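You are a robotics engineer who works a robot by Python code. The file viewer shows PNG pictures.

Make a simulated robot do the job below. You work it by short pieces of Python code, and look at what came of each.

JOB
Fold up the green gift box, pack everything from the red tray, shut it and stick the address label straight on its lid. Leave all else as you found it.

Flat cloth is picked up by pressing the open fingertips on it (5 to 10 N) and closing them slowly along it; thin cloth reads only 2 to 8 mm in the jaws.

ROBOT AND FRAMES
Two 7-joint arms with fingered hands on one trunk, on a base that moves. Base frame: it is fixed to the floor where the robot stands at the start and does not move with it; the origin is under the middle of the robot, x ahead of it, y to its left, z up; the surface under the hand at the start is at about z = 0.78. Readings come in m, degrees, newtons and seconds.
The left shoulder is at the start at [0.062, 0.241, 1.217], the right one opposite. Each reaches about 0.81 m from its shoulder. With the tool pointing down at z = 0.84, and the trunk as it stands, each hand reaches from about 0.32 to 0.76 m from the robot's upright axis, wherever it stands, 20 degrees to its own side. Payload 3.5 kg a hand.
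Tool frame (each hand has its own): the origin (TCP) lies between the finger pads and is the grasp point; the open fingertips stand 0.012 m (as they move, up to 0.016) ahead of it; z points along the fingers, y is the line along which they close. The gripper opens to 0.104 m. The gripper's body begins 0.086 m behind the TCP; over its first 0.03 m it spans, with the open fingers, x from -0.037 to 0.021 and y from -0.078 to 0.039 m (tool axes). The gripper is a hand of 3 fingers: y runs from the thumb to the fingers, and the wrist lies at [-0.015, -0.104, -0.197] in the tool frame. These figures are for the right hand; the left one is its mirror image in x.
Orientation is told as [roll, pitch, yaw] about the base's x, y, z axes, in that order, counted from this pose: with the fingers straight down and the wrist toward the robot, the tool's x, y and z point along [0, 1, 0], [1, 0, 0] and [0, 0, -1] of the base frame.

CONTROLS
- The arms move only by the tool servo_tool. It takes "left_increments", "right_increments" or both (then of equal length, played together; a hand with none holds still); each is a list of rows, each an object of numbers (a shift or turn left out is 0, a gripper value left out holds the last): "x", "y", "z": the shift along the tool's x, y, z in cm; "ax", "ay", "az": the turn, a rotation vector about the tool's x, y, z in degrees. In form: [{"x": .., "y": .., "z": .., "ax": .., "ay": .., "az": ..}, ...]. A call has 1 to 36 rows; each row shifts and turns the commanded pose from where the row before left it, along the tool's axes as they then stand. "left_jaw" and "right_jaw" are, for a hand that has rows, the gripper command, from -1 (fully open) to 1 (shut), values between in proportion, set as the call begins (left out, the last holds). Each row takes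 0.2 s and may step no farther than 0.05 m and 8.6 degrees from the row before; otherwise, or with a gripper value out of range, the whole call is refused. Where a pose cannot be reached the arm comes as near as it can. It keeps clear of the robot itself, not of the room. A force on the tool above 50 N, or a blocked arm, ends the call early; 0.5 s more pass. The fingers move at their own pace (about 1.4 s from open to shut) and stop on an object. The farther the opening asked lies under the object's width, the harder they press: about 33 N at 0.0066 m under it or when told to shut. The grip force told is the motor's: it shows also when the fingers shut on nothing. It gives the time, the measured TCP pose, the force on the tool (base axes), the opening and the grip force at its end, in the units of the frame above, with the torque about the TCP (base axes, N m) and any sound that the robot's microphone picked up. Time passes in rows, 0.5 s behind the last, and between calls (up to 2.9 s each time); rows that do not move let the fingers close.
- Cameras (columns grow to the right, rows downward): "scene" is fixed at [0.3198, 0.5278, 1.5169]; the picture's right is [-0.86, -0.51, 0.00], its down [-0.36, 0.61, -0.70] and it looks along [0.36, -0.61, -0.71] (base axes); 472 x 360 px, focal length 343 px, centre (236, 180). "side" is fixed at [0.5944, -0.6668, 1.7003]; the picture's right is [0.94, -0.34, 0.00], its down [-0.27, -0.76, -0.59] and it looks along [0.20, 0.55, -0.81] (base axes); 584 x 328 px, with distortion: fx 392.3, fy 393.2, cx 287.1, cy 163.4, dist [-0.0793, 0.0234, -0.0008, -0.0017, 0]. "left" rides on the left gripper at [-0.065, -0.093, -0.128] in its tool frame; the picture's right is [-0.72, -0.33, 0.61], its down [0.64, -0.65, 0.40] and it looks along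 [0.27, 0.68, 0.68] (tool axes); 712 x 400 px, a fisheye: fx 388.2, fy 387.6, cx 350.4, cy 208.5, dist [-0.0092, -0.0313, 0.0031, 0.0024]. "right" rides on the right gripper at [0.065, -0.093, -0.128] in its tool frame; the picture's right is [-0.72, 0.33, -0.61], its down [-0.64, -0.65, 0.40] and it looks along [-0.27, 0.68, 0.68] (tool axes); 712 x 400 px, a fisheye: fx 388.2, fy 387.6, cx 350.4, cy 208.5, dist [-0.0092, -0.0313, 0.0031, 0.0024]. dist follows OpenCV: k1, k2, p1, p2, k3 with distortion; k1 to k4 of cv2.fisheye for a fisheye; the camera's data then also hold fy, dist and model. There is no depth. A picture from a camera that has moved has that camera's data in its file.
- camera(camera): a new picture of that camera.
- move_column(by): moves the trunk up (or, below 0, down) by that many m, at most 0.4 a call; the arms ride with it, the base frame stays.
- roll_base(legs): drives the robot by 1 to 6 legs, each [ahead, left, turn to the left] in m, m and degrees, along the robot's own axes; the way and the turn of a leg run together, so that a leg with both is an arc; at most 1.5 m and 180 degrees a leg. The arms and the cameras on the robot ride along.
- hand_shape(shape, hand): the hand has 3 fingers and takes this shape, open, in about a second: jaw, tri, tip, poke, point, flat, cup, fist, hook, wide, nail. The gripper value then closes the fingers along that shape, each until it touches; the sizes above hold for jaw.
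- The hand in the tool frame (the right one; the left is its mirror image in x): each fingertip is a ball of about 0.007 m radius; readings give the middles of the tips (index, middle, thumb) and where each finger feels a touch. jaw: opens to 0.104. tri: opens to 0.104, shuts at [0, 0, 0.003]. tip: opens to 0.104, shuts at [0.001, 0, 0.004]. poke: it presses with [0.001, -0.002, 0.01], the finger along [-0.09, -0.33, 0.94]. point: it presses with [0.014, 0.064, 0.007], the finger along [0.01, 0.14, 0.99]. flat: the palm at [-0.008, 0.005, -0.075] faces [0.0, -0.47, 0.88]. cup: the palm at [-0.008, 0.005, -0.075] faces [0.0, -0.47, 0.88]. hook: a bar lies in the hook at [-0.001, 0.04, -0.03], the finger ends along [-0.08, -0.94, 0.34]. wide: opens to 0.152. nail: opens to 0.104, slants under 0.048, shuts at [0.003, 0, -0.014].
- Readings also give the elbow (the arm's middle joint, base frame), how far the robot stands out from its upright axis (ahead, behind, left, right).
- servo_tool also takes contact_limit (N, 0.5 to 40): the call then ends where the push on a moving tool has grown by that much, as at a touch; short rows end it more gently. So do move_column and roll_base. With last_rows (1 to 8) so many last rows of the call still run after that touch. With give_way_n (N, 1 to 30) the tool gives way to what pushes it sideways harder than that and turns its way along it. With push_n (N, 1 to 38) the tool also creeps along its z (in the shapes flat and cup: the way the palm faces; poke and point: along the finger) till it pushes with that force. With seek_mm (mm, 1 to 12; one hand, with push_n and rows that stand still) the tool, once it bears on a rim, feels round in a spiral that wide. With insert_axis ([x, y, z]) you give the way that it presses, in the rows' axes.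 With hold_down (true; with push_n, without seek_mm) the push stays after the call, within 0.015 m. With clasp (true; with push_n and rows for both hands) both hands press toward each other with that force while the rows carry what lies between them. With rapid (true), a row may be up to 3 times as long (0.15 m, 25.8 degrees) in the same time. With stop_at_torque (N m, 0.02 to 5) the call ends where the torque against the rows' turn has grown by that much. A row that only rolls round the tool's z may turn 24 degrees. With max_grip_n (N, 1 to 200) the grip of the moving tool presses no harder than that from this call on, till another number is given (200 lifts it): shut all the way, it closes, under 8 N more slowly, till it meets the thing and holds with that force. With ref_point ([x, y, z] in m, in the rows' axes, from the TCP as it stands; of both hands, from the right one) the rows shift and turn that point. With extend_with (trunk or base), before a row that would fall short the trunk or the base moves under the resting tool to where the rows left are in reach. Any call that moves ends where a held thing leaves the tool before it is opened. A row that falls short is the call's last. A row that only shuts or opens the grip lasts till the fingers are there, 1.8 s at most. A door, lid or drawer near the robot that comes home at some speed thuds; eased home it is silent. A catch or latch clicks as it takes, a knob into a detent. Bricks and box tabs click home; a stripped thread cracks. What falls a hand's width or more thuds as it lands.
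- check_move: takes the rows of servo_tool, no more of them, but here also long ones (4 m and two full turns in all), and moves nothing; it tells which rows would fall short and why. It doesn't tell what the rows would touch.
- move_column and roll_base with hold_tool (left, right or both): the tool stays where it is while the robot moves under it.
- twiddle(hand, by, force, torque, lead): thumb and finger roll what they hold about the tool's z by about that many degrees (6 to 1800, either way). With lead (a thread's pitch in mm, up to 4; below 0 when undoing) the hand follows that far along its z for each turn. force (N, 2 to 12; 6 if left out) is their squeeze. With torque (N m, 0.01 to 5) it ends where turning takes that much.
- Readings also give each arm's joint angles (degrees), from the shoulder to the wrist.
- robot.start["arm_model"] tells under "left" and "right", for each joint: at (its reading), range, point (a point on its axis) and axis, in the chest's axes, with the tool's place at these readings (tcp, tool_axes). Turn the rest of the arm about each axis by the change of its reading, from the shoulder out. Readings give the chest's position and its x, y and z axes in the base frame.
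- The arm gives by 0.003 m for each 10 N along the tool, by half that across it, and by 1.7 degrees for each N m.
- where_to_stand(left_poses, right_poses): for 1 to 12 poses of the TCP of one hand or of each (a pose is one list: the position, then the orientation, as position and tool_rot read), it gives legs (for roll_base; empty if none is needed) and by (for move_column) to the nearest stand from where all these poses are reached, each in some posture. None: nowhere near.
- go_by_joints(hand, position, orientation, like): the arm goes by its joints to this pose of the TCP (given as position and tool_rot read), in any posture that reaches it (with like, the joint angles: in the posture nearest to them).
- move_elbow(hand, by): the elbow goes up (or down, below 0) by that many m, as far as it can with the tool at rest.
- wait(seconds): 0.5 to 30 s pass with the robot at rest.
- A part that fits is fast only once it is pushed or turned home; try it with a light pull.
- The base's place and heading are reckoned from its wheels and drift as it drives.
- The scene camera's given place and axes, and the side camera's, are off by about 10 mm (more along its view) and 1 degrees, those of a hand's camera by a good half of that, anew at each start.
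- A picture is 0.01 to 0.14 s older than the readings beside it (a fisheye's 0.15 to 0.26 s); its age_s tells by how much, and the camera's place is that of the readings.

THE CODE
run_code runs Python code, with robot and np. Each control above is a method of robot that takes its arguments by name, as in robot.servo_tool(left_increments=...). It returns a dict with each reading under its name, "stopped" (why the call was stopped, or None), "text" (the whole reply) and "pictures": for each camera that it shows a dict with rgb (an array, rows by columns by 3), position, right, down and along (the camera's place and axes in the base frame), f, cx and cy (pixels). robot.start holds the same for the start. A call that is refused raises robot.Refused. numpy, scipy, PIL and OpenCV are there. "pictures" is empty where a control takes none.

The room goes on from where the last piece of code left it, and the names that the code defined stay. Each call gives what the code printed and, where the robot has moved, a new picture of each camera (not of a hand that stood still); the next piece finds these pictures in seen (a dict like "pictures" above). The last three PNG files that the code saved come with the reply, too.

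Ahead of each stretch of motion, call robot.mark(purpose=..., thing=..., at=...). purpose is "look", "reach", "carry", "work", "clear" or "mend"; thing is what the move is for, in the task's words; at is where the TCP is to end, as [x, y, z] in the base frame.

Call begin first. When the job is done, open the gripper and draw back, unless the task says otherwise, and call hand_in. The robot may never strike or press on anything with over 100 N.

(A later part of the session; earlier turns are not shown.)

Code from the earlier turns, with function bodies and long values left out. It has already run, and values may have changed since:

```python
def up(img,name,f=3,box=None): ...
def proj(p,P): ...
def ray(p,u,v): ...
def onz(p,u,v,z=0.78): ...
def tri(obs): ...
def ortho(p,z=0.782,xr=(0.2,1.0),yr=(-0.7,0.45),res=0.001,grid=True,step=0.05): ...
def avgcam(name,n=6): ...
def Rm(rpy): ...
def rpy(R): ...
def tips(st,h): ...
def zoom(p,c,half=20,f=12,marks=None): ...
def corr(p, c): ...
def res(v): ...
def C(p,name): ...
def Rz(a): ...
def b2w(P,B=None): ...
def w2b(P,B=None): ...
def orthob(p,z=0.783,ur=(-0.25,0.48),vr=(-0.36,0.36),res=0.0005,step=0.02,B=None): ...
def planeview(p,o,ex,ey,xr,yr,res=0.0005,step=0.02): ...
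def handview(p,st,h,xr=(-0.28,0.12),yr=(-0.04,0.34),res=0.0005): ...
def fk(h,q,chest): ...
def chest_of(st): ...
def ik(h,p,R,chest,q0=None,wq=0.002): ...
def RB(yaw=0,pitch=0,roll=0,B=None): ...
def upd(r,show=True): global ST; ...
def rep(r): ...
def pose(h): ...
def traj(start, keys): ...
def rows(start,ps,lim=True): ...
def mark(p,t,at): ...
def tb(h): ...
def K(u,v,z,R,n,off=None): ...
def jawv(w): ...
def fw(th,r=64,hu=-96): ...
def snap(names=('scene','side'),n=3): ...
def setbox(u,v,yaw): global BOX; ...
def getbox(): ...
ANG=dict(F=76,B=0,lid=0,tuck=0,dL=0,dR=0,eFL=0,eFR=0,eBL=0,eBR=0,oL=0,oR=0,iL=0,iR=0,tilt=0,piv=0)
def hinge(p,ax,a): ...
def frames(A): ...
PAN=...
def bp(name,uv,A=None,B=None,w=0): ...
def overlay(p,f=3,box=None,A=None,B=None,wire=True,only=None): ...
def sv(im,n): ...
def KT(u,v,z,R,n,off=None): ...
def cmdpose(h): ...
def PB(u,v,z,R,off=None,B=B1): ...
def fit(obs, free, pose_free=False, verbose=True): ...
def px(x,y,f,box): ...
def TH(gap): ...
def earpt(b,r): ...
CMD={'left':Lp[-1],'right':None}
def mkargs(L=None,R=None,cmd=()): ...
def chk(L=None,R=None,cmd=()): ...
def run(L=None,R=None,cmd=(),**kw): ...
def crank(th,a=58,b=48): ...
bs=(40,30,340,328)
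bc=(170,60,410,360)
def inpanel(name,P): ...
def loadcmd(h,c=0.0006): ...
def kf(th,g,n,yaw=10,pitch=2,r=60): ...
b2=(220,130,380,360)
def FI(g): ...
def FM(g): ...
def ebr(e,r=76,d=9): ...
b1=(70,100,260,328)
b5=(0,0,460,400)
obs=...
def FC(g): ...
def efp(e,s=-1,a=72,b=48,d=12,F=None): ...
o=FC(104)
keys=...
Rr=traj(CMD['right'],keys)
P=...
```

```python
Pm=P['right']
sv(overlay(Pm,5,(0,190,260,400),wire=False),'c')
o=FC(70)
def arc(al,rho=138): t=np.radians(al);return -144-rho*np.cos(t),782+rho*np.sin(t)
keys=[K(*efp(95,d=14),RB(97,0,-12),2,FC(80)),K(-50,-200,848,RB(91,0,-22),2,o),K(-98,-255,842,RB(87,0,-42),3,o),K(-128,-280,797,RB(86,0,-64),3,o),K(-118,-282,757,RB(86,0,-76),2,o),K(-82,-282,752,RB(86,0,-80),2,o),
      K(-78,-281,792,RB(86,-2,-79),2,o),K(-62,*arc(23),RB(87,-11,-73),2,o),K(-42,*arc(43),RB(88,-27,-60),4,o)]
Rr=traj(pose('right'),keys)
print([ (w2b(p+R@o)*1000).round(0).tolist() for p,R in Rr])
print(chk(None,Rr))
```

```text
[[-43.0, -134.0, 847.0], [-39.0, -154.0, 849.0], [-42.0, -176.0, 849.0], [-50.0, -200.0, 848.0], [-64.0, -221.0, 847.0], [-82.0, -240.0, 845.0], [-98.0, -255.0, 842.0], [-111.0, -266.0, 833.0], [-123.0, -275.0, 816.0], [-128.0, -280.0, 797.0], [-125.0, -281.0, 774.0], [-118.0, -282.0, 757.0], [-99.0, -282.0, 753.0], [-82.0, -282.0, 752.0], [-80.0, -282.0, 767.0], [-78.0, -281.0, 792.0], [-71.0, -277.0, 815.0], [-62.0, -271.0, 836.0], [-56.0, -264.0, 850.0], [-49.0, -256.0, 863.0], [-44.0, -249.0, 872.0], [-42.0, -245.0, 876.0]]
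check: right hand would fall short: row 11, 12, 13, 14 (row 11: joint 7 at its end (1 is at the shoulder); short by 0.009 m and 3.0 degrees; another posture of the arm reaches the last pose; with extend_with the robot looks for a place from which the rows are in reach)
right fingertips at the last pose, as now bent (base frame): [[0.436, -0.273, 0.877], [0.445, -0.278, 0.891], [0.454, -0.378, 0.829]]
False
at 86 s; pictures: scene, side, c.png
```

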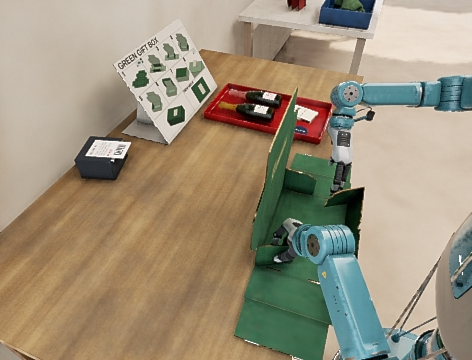

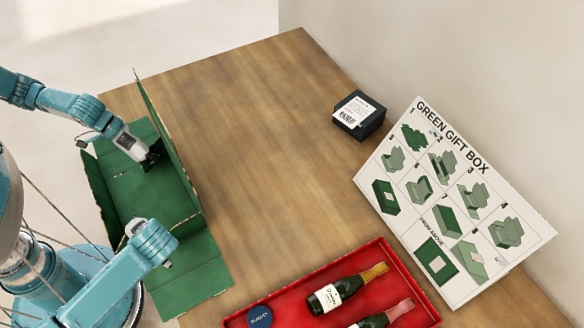

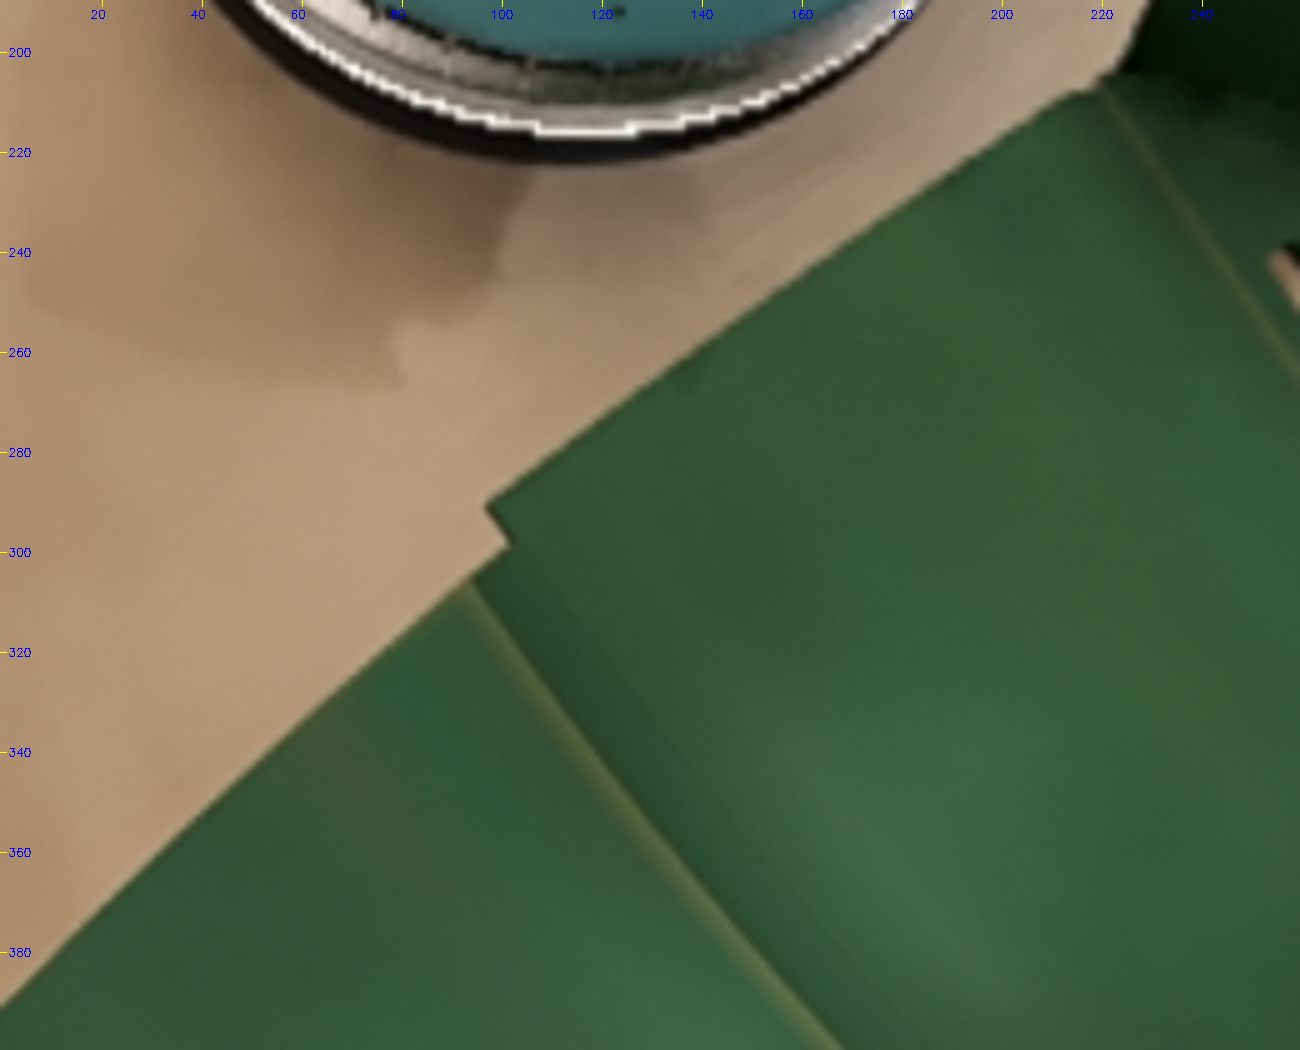

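```python
bb=(0,190,260,400)
for q in [(485,505),(510,545),(470,580),(0,1007),(1075,90),(1105,90)]: print(q,(w2b(onz(Pm,*px(*q,5,bb),0.783))*1000).round(1))
def mk(be):
  return [K(*efp(95,d=14),RB(97,0,-12),2,FC(80)),K(-50,-200,848,RB(91,0,-22),2,o),K(-98,-255,842,RB(87,0,-38),3,o),K(-126,-280,797,RB(86,0,-be+10),2,o),K(-116,-282,750,RB(86,0,-be),2,o),K(-80,-282,742,RB(86,0,-be),2,o),
      K(-76,-281,790,RB(86,-4,-be),2,o),K(-62,*arc(22),RB(87,-15,-be),2,o),K(-42,*arc(43),RB(88,-30,-52),4,o)]
for be in (68,62):
    Rr=traj(pose('right'),mk(be));ok=chk(None,Rr)
    full=Rr+traj(Rr[-1],[K(-20,*arc(75),RB(90,-50,-30),5,o),K(0,*arc(104),RB(90,-58,-18),4,o)])
    chk(None,full)
```

```text
(485, 505) [ -97.6 -227.5  783. ]
(510, 545) [ -93.4 -227.6  783. ]
(470, 580) [ -93.1 -232.9  783. ]
(0, 1007) [ -90.9 -298.8  783. ]
(1075, 90) [ -97.6 -147.   783. ]
(1105, 90) [ -95.8 -143.7  783. ]
Traceback (most recent call last):
  File "code60", line 7, in <module>
    Rr=traj(pose('right'),mk(be));ok=chk(None,Rr)
                                     ~~~^^^^^^^^^
  File "code33", line 9, in chk
    r=robot.check_move(**mkargs(L,R,cmd));t=r['text'];print('check:',t.split('\n')[0] if 'fall short' not in t else t);return 'fall short' not in t
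                         ~~~~~~^^^^^^^^^
  File "code33", line 6, in mkargs
    if ps: ps=list(ps)+[ps[-1]]*(n-len(ps));a[h+'_increments']=rows(CMD[h] if h in cmd else pose(h),ps)
                                                               ~~~~^^^^^^^^^^^^^^^^^^^^^^^^^^^^^^^^^^^^
  File "code11", line 35, in rows
    if lim: assert np.linalg.norm(d)<=4.99 and np.linalg.norm(w)<=8.58,('step too big',len(out),np.linalg.norm(d),np.linalg.norm(w))
                   ^^^^^^^^^^^^^^^^^^^^^^^^^^^^^^^^^^^^^^^^^^^^^^^^^^^
AssertionError: ('step too big', 7, np.float64(3.037081093073305), np.float64(10.127362889454462))
at 86 s; pictures: none, as the robot has not moved
```

```python
PAN['iR']=[(-93.3,-233),(93.3,-233),(90.5,-314),(-90.5,-314)];PAN['iL']=[(a,-b) for a,b in PAN['iR']]
def mk(be):
  return [K(*efp(95,d=14),RB(97,0,-12),2,FC(80)),K(-50,-200,848,RB(91,0,-22),2,o),K(-98,-255,842,RB(87,0,-40),3,o),K(-126,-280,792,RB(86,0,-be+7),3,o),K(-116,-282,750,RB(86,0,-be),2,o),K(-80,-282,742,RB(86,0,-be),2,o),
      K(-76,-281,790,RB(86,-4,-be),2,o),K(-62,*arc(22),RB(87,-15,-be),2,o),K(-42,*arc(43),RB(88,-30,-52),4,o)]
for be in (68,62):
    Rr=traj(pose('right'),mk(be));ok=chk(None,Rr)
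    full=Rr+traj(Rr[-1],[K(-20,*arc(75),RB(90,-50,-30),6,o),K(0,*arc(104),RB(90,-58,-18),4,o)])
    chk(None,full)
```

```text
check: right hand would fall short: row 12, 13 (row 12: joint 7 at its end (1 is at the shoulder); short by 0.017 m and 2.0 degrees; another posture of the arm reaches the last pose; with extend_with the robot looks for a place from which the rows are in reach)
right fingertips at the last pose, as now bent (base frame): [[0.435, -0.274, 0.879], [0.446, -0.278, 0.891], [0.454, -0.376, 0.825]]
check: right hand would fall short: row 12, 13 (row 12: joint 7 at its end (1 is at the shoulder); short by 0.017 m and 2.0 degrees; another posture of the arm reaches the last pose; with extend_with the robot looks for a place from which the rows are in reach)
right fingertips at the last pose, as now bent (base frame): [[0.45, -0.141, 0.928], [0.466, -0.142, 0.932], [0.467, -0.203, 0.831]]
check: every row is in reach
check: every row is in reach
at 86 s; pictures: scene, side
```

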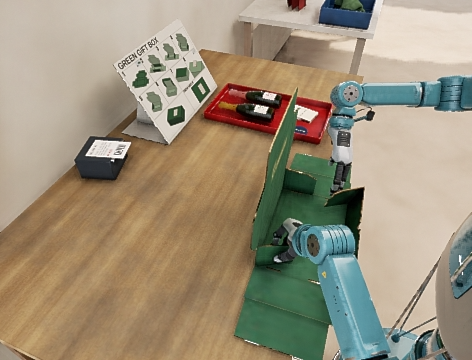

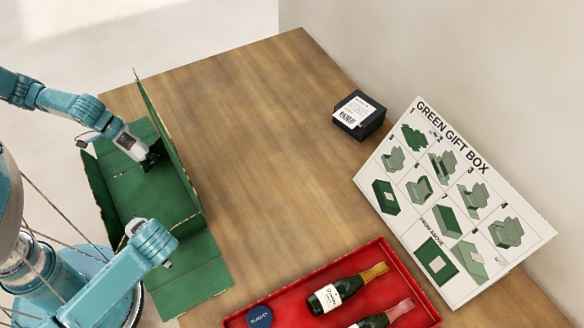

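```python
Rr=traj(pose('right'),mk(58))
if chk(None,Rr):
    mark('work','right side wall of the green gift box',Rr[-1][0])
    r=run(None,Rr,right_jaw=jawv(70))
    print(tb('right'))
    P=snap(('scene','side','right'));ANG.update(eFR=72,oR=38,iR=25)
    sv(overlay(P['side'],3,bs),'a');sv(overlay(P['scene'],3,bc),'b');sv(overlay(P['right'],1.5),'c')
```

```text
check: every row is in reach
t 91.0 stopped None
  left box [ 52.  108.7 814.3] rot [ 24.7  -0.3 -70.9] F [ 1.5  2.8 20.1] T [0.15, 0.12, 0.09] w 0.0002 30.2 q [24, 21, -44, 109, 14, -64, -18]
  right box [ -49.  -279.   856.5] rot [-51.9 -29.9  87.8] F [-0.1 -0.8 -1.2] T [-0.01, -0.02, 0.03] w 0.0694 0.0 q [-1, 45, 0, 82, 134, -64, -144]
   left_touch : [[-0.0055, -0.0075, 0.0008], [0.0109, -0.0098, 0.0016], [0.0002, -0.0117, 0.0017]]
   right_touch : [None, [-0.0106, 0.0676, -0.0385], None]
   right joints allow a turn about the tool's z of : [150.0, -260.0]
[[ -47.6 -238.6  871. ]
 [ -37.3 -246.6  883.1]
 [ -48.5 -314.3  833.1]]
at 91 s; pictures: scene, right, side, a.png, b.png, c.png
```

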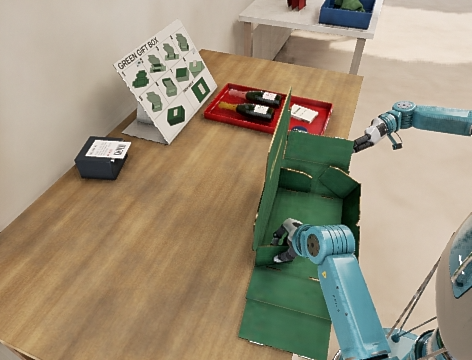

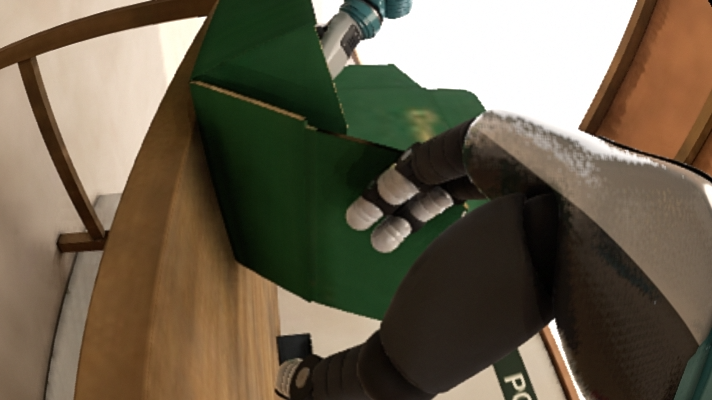

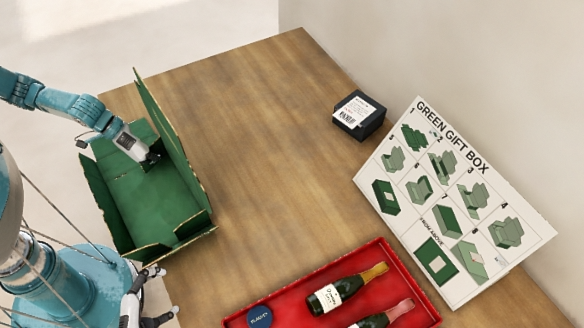

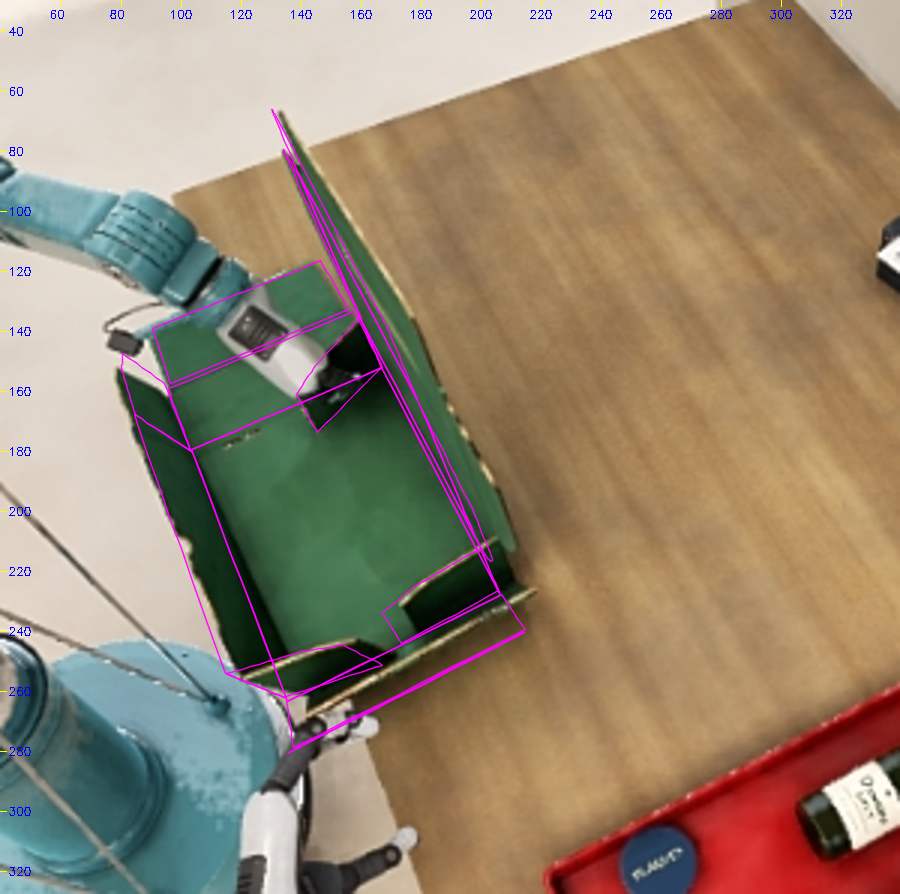

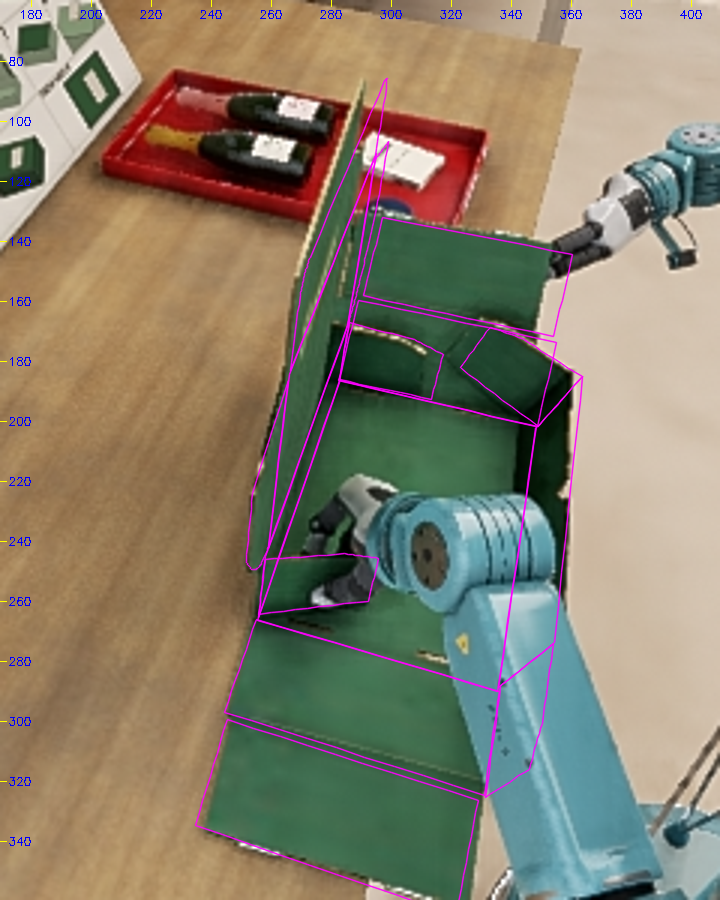

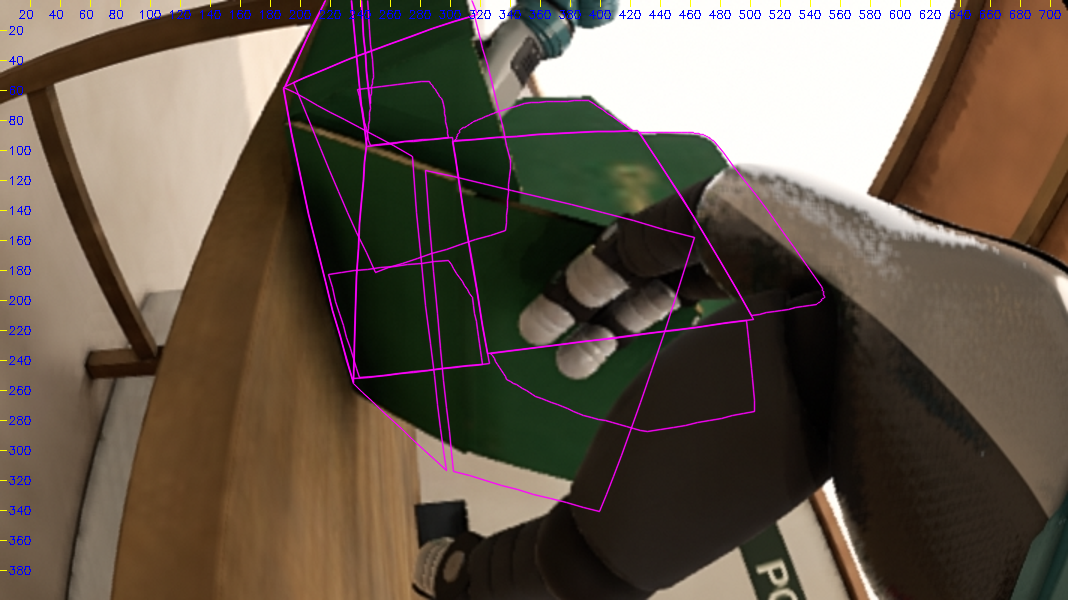

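```python
b1=(70,100,240,300);b2=(220,120,380,360);b5=(150,0,450,340)
sv(overlay(P['side'],5,b1,wire=False),'a');sv(overlay(P['scene'],4,b2,wire=False),'b');sv(overlay(P['right'],3,b5,wire=False),'c')
```

```text
at 91 s; pictures: a.png, b.png, c.png
```

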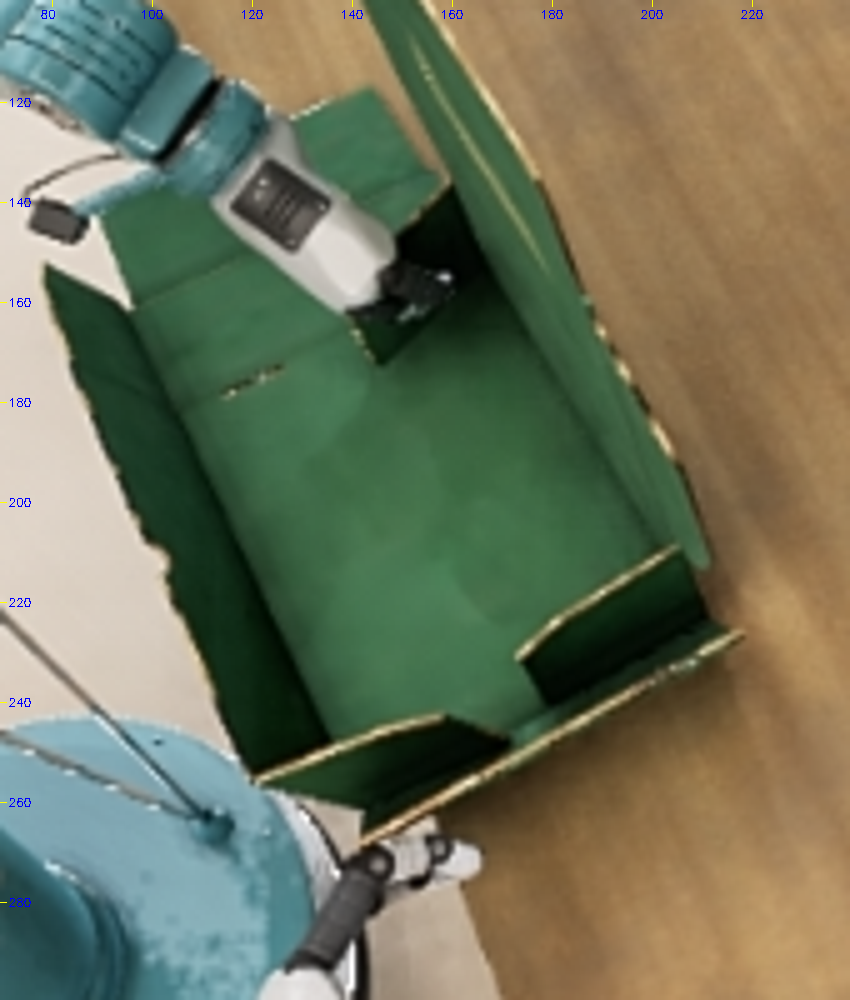

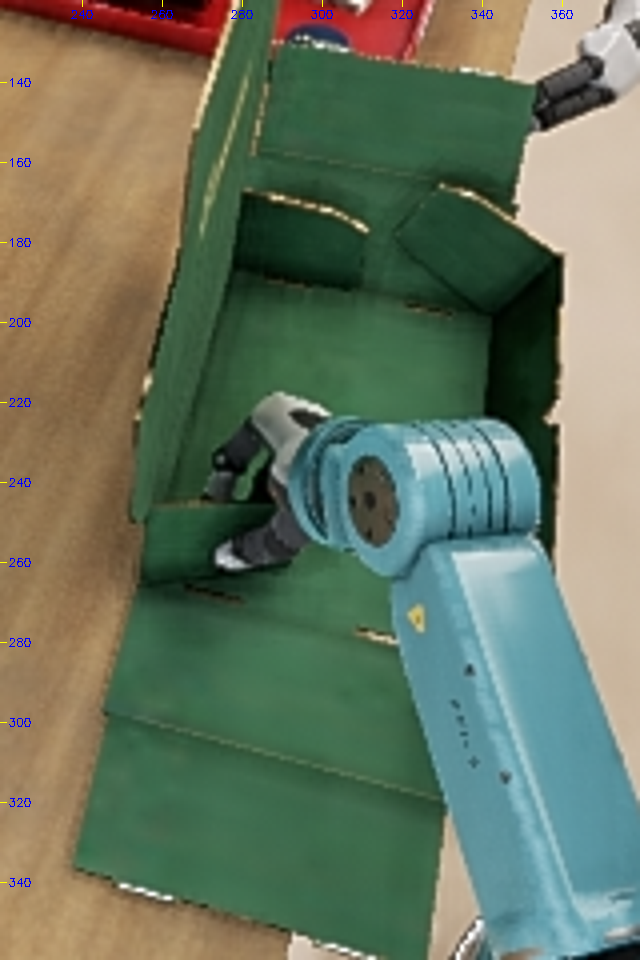

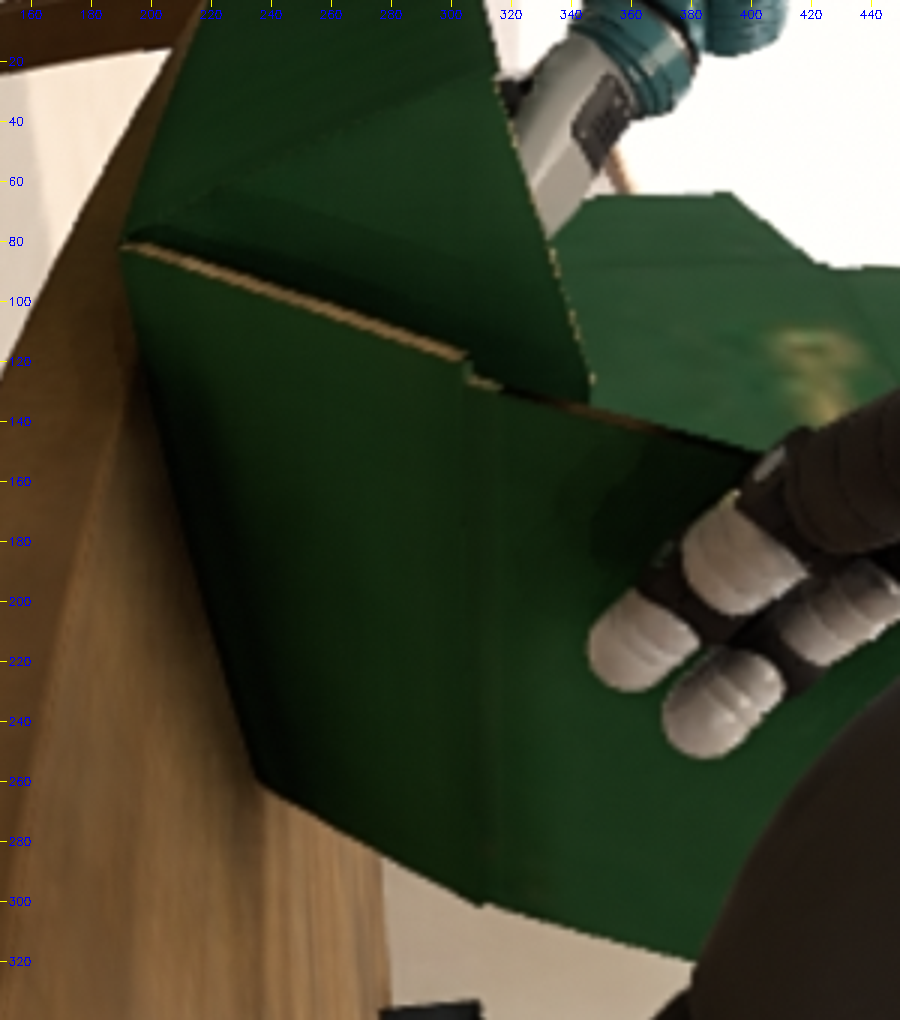

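```python
s_,c_,r_=P['side'],P['scene'],P['right']
obs=[(s_,'iR',(90.5,-314),px(743,635,5,b1)),(s_,'iR',(-90.5,-314),px(361,843,5,b1)),(s_,'iL',(90.5,314),px(373,87,5,b1)),
(s_,'eFL',(-162,232),px(46,264,5,b1)),(s_,'oL',(-97,228),px(131,311,5,b1)),(s_,'F',(-177,-141),px(256,782,5,b1)),(s_,'eFR',(-162,-232),px(445,717,5,b1)),(s_,'eFR',(-101,-232),px(511,738,5,b1)),(s_,'eBR',(162,-232),px(519,657,5,b1)),(s_,'eBR',(177,-141),px(678,548,5,b1)),(s_,'eBL',(101,232),px(378,366,5,b1)),
(c_,'iR',(-90.5,-314),px(535,85,4,b2)),(c_,'iL',(90.5,314),px(75,868,4,b2)),(c_,'oL',(97,228),px(105,710,4,b2)),(c_,'F',(-177,-141),px(562,257,4,b2)),(c_,'eFR',(-162,-232),px(440,185,4,b2)),(c_,'eFR',(-101,-232),px(396,236,4,b2)),(c_,'eBR',(162,-232),px(368,230,4,b2)),
(r_,'oR',(-97.5,-144),px(122,247,3,b5)),(r_,'oR',(-97.5,-228),px(467,357,3,b5)),(r_,'oR',(97.5,-228),px(481,905,3,b5)),(r_,'oR',(97.5,-144),px(257,778,3,b5))]
fit(obs,['F','eBR','eBL','eFR','oR','iR'],True)
sv(overlay(P['side'],3,bs),'a');sv(overlay(P['scene'],3,bc),'b');sv(overlay(P['right'],1.5),'c');print(tb('right'),tb('left'))
```

```text
{'F': 69.4, 'eBR': 87.7, 'eBL': 115.1, 'eFR': 71.8, 'oR': 52.2, 'iR': 10.7} [-88.   -4.5   5.4] res [-0.6, -0.1, -1.6, 1.4, -0.6, -0.3, -0.6, -1.9, -1.1, -0.8, -0.9, -1.1, -1.2, -0.4, 0.1, 0.9, -0.8, -0.0, -0.9, -0.9, 0.0, -0.0, 0.9, -0.1, -0.5, 0.7, -0.4, 1.8, -0.2, -0.7, 0.1, 0.2, -0.1, 0.7, 0.4, -0.6, 0.1, -0.4, -0.0, 1.3, 2.4, 0.2, 2.5, 1.6]
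[[ -66.7 -234.9  871. ]
 [ -56.7 -243.3  883.1]
 [ -71.3 -310.4  833.1]] [[ 45.2 109.9 810.1]
 [ 58.9 114.8 817.5]
 [ 47.1 122.8 812.6]]
at 91 s; pictures: a.png, b.png, c.png
```

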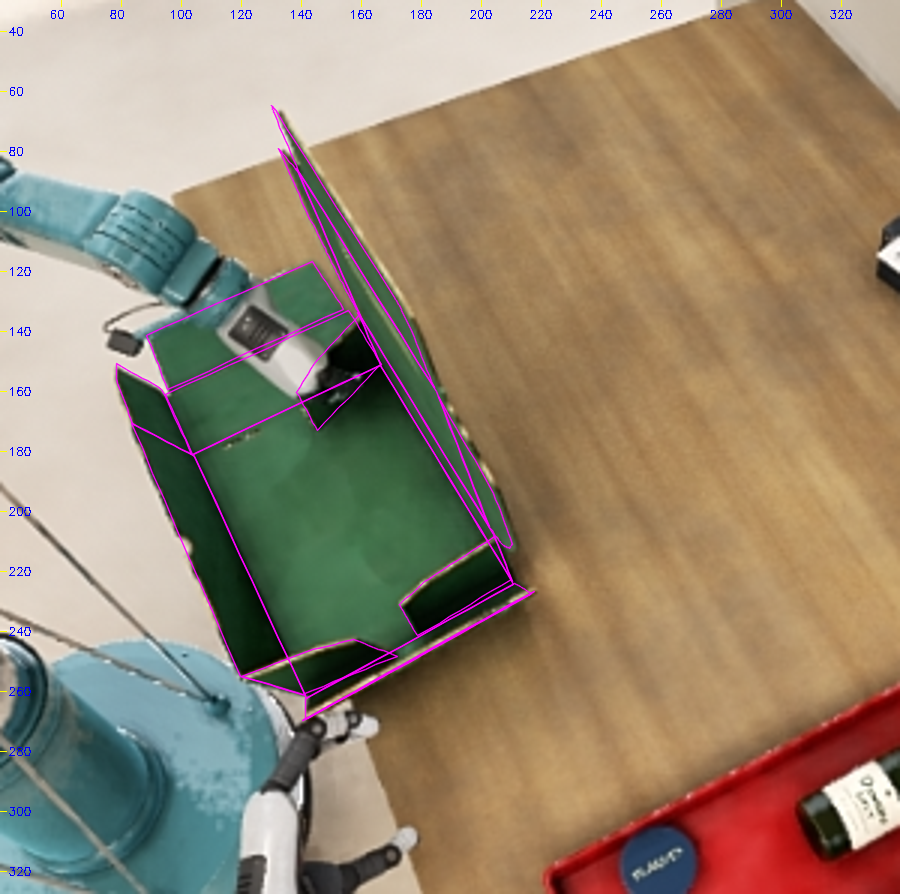

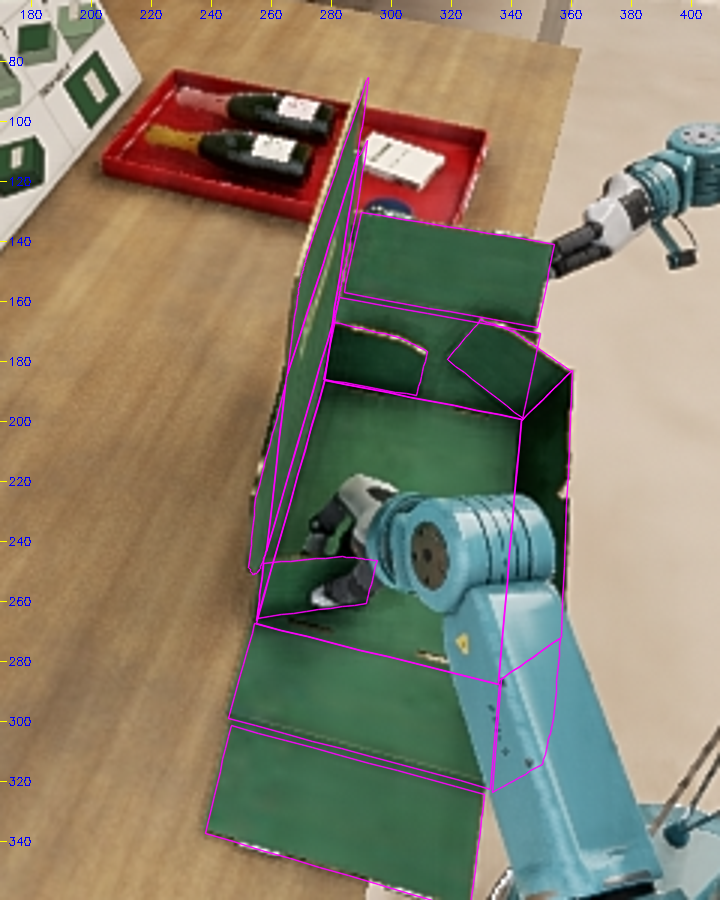

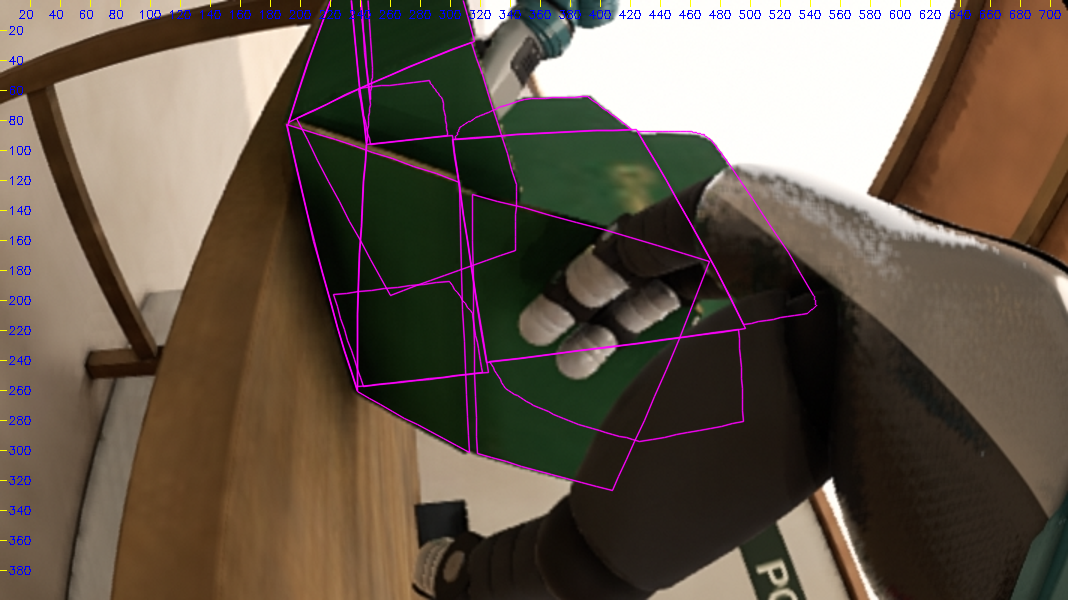

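```python
pl,Rl=pose('left');print((w2b(CMD['left'][0])*1000).round(1),(w2b(pl)*1000).round(1))
keys=[K(-25,*arc(50),RB(88,-45,-38),4,o),K(8,*arc(55),RB(88,-54,-26),4,o),K(10,*arc(57),RB(88,-55,-25),2,o)]
Rr=traj(pose('right'),keys)
tgt=pl+np.array([0.001,0,0.002])
L=[CMD['left']]*6+traj(CMD['left'],[(tgt,CMD['left'][1],4)])
if chk(L,Rr,cmd=['left']):
    mark('work','right side wall of the green gift box',Rr[-1][0])
    r=run(L,Rr,cmd=['left'])
    print(tb('right'),tb('left'))
    P=snap(('scene','side','right'));ANG.update(oR=58,iR=12,B=89,eFR=75)
    sv(overlay(P['side'],3,bs),'a');sv(overlay(P['scene'],3,bc),'b');sv(overlay(P['right'],1.5),'c')
```

```text
[ 47.4 108.8 801. ] [ 50.  107.  814.3]
check: right hand would fall short: row 7, 8 (row 7: the arm is stretched; short by 0.006 m and 2.0 degrees; the last pose is in reach with the trunk moved by -0.1 m; with extend_with the robot looks for a place from which the rows are in reach)
left fingertips at the last pose, as now bent (base frame): [[0.466, 0.076, 0.813], [0.478, 0.084, 0.819], [0.464, 0.089, 0.815]]
right fingertips at the last pose, as now bent (base frame): [[0.501, -0.251, 0.894], [0.517, -0.254, 0.899], [0.516, -0.301, 0.827]]
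at 91 s; pictures: scene, side
```

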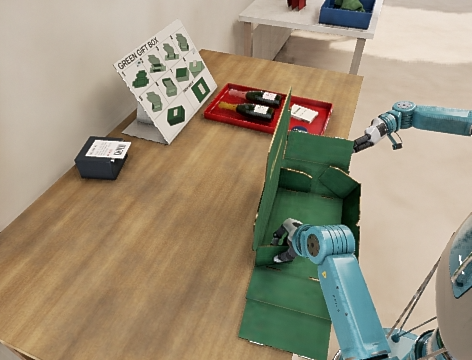

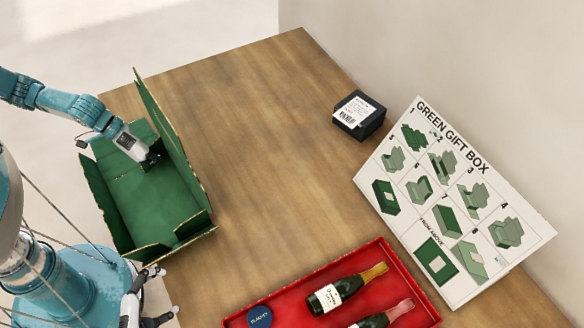

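```python
keys=[K(-28,*arc(50),RB(87,-43,-42),4,o),K(-2,*arc(55),RB(86,-50,-34),4,o),K(0,*arc(57),RB(86,-51,-33),2,o)]
Rr=traj(pose('right'),keys)
if chk(L,Rr,cmd=['left']):
    mark('work','right side wall of the green gift box',Rr[-1][0])
    r=run(L,Rr,cmd=['left'])
    print(tb('right'),tb('left'))
    P=snap(('scene','side','right'));ANG.update(oR=58,iR=12,B=89,eFR=75)
    sv(overlay(P['side'],3,bs),'a');sv(overlay(P['scene'],3,bc),'b');sv(overlay(P['right'],1.5),'c')
```

```text
check: every row is in reach
t 94.1 stopped None
  left box [ 51.8 105.7 816.3] rot [ 23.9   0.3 -73.8] F [0.5 1.9 2.2] T [0.0, 0.03, 0.01] w 0.0002 30.0 q [25, 21, -44, 109, 16, -65, -18]
  right box [  -5.8 -248.1  864.5] rot [-33.  -51.2  86.1] F [ 0.2 -0.7 -0.3] T [0.02, 0.02, 0.01] w 0.069 0.1 q [34, 35, -17, 42, 134, -91, -130]
   left_touch : [[-0.0058, -0.0076, 0.0009], [0.011, -0.0099, 0.0016], [0.0, -0.0117, 0.0016]]
   right_touch : [[0.011, 0.0494, 0.0039], None, None]
   left joints allow a turn about the tool's z of : [200.0, -50.0]
   right joints allow a turn about the tool's z of : [120.0, -60.0]
[[  -6.4 -217.4  892.4]
 [   7.9 -225.   898.9]
 [  -6.6 -272.1  829.6]] [[ 46.8 108.6 812.2]
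 [ 60.7 113.4 819.5]
 [ 47.2 120.9 813.8]]
at 94 s; pictures: scene, right, left, side, a.png, b.png, c.png
```

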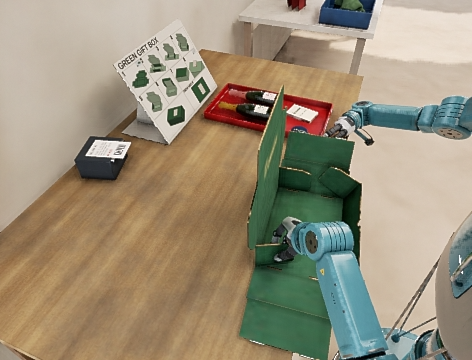

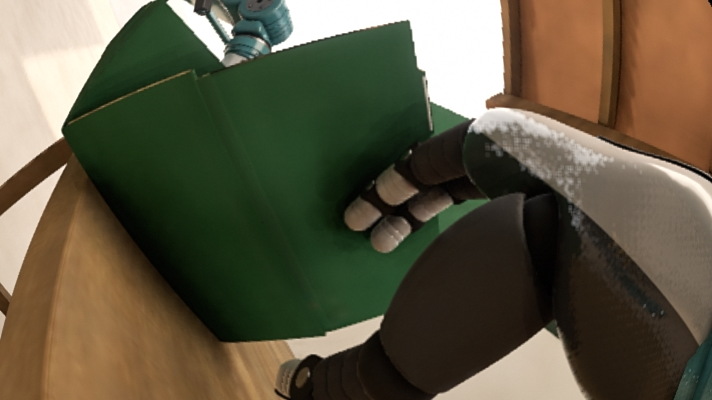

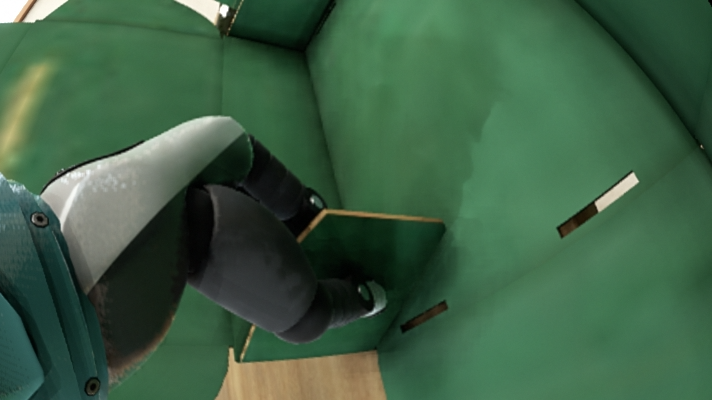

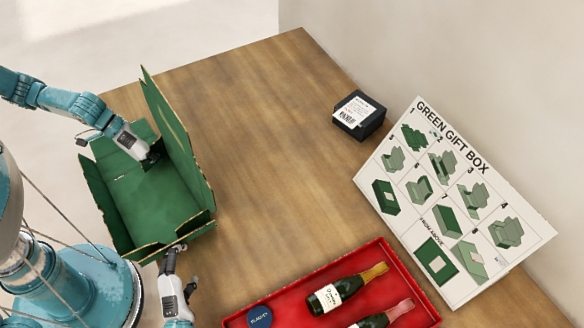

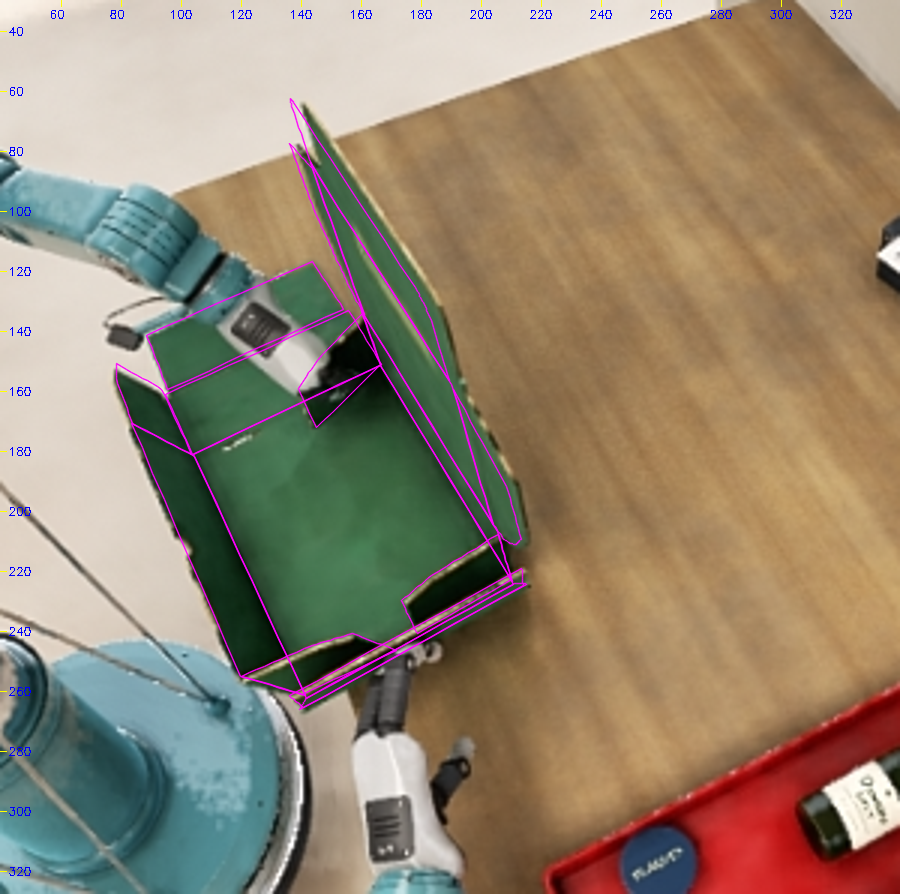

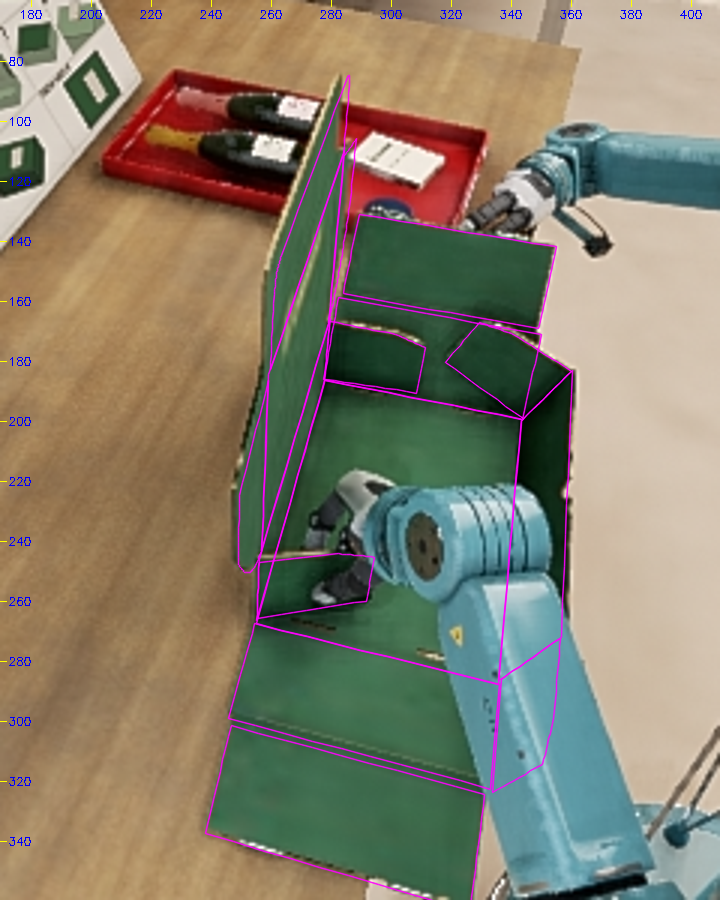

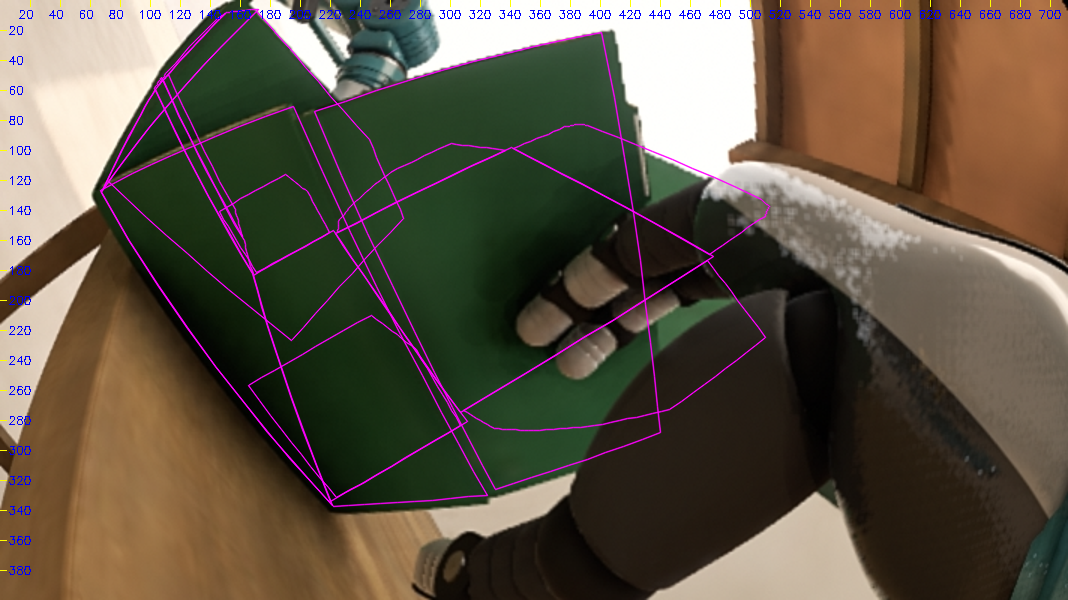

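```python
ANG['B']=87.8
t70=TH(70)
keys=[K(2,*arc(75,136),RB(87,-55,-28),3,o),K(4,*arc(92,135),RB(88,-57,-22),3,o),K(4,-155,845,RB(90,-54,-17),3,t70),K(3,-154,845,RB(90,-41,-12),3,t70),K(2,-154,845,RB(90,-28,-8),3,t70)]
Rr=traj(pose('right'),keys)
print([ ((w2b(p+R@o)*1000).round(0).tolist(),(w2b(p+R@t70)*1000).round(0).tolist()) for p,R in Rr])
if chk(None,Rr):
    mark('work','right side wall of the green gift box',Rr[-1][0])
    r=run(None,Rr)
    print(tb('right'),tb('left'))
    P=snap(('scene','side','right','left'));ANG.update(oR=89,iR=80,eFR=100,F=75,eBR=90)
    sv(overlay(P['side'],5,b1,wire=False),'a');sv(overlay(P['scene'],5,(240,120,380,300),wire=False),'b');sv(overlay(P['right'],1.5),'c')
```

```text
[([1.0, -211.0, 902.0], [-5.0, -261.0, 835.0]), ([1.0, -195.0, 909.0], [-4.0, -244.0, 841.0]), ([2.0, -179.0, 913.0], [-3.0, -227.0, 844.0]), ([3.0, -165.0, 915.0], [-2.0, -212.0, 845.0]), ([3.0, -152.0, 916.0], [-1.0, -198.0, 846.0]), ([4.0, -139.0, 917.0], [-0.0, -185.0, 846.0]), ([5.0, -127.0, 916.0], [1.0, -172.0, 846.0]), ([6.0, -114.0, 915.0], [3.0, -161.0, 845.0]), ([7.0, -106.0, 913.0], [4.0, -155.0, 845.0]), ([6.0, -100.0, 910.0], [4.0, -153.0, 845.0]), ([6.0, -95.0, 905.0], [3.0, -154.0, 845.0]), ([6.0, -91.0, 900.0], [3.0, -154.0, 845.0]), ([5.0, -86.0, 894.0], [3.0, -154.0, 845.0]), ([5.0, -82.0, 888.0], [2.0, -154.0, 845.0]), ([5.0, -80.0, 884.0], [2.0, -154.0, 845.0])]
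check: every row is in reach
t 97.5 stopped None
  left box [ 51.7 105.7 816.3] rot [ 23.9   0.3 -73.8] F [0.3 1.1 2.5] T [0.03, 0.09, 0.03] w 0.0002 30.0 q [25, 21, -44, 109, 16, -65, -18]
  right box [   2.1 -117.4  868.7] rot [ -8.1 -28.3  89.8] F [ 1.8 -0.3  4.5] T [0.2, 0.09, -0.08] w 0.0705 0.0 q [44, 35, -39, 70, 113, -80, -96]
   left_touch : [[-0.0067, -0.008, 0.0013], [0.0093, -0.0083, 0.0026], [0.0, -0.0116, 0.0019]]
   right_touch : [[0.009, 0.0447, 0.0112], None, None]
   right joints allow a turn about the tool's z of : [60.0, -100.0]
[[  -2.6  -78.1  884.6]
 [  14.4  -79.5  886.4]
 [   1.4 -153.   845.9]] [[ 46.7 108.6 812.2]
 [ 60.2 113.3 818.4]
 [ 47.1 121.  813.8]]
at 98 s; pictures: scene, right, side, a.png, b.png, c.png
```

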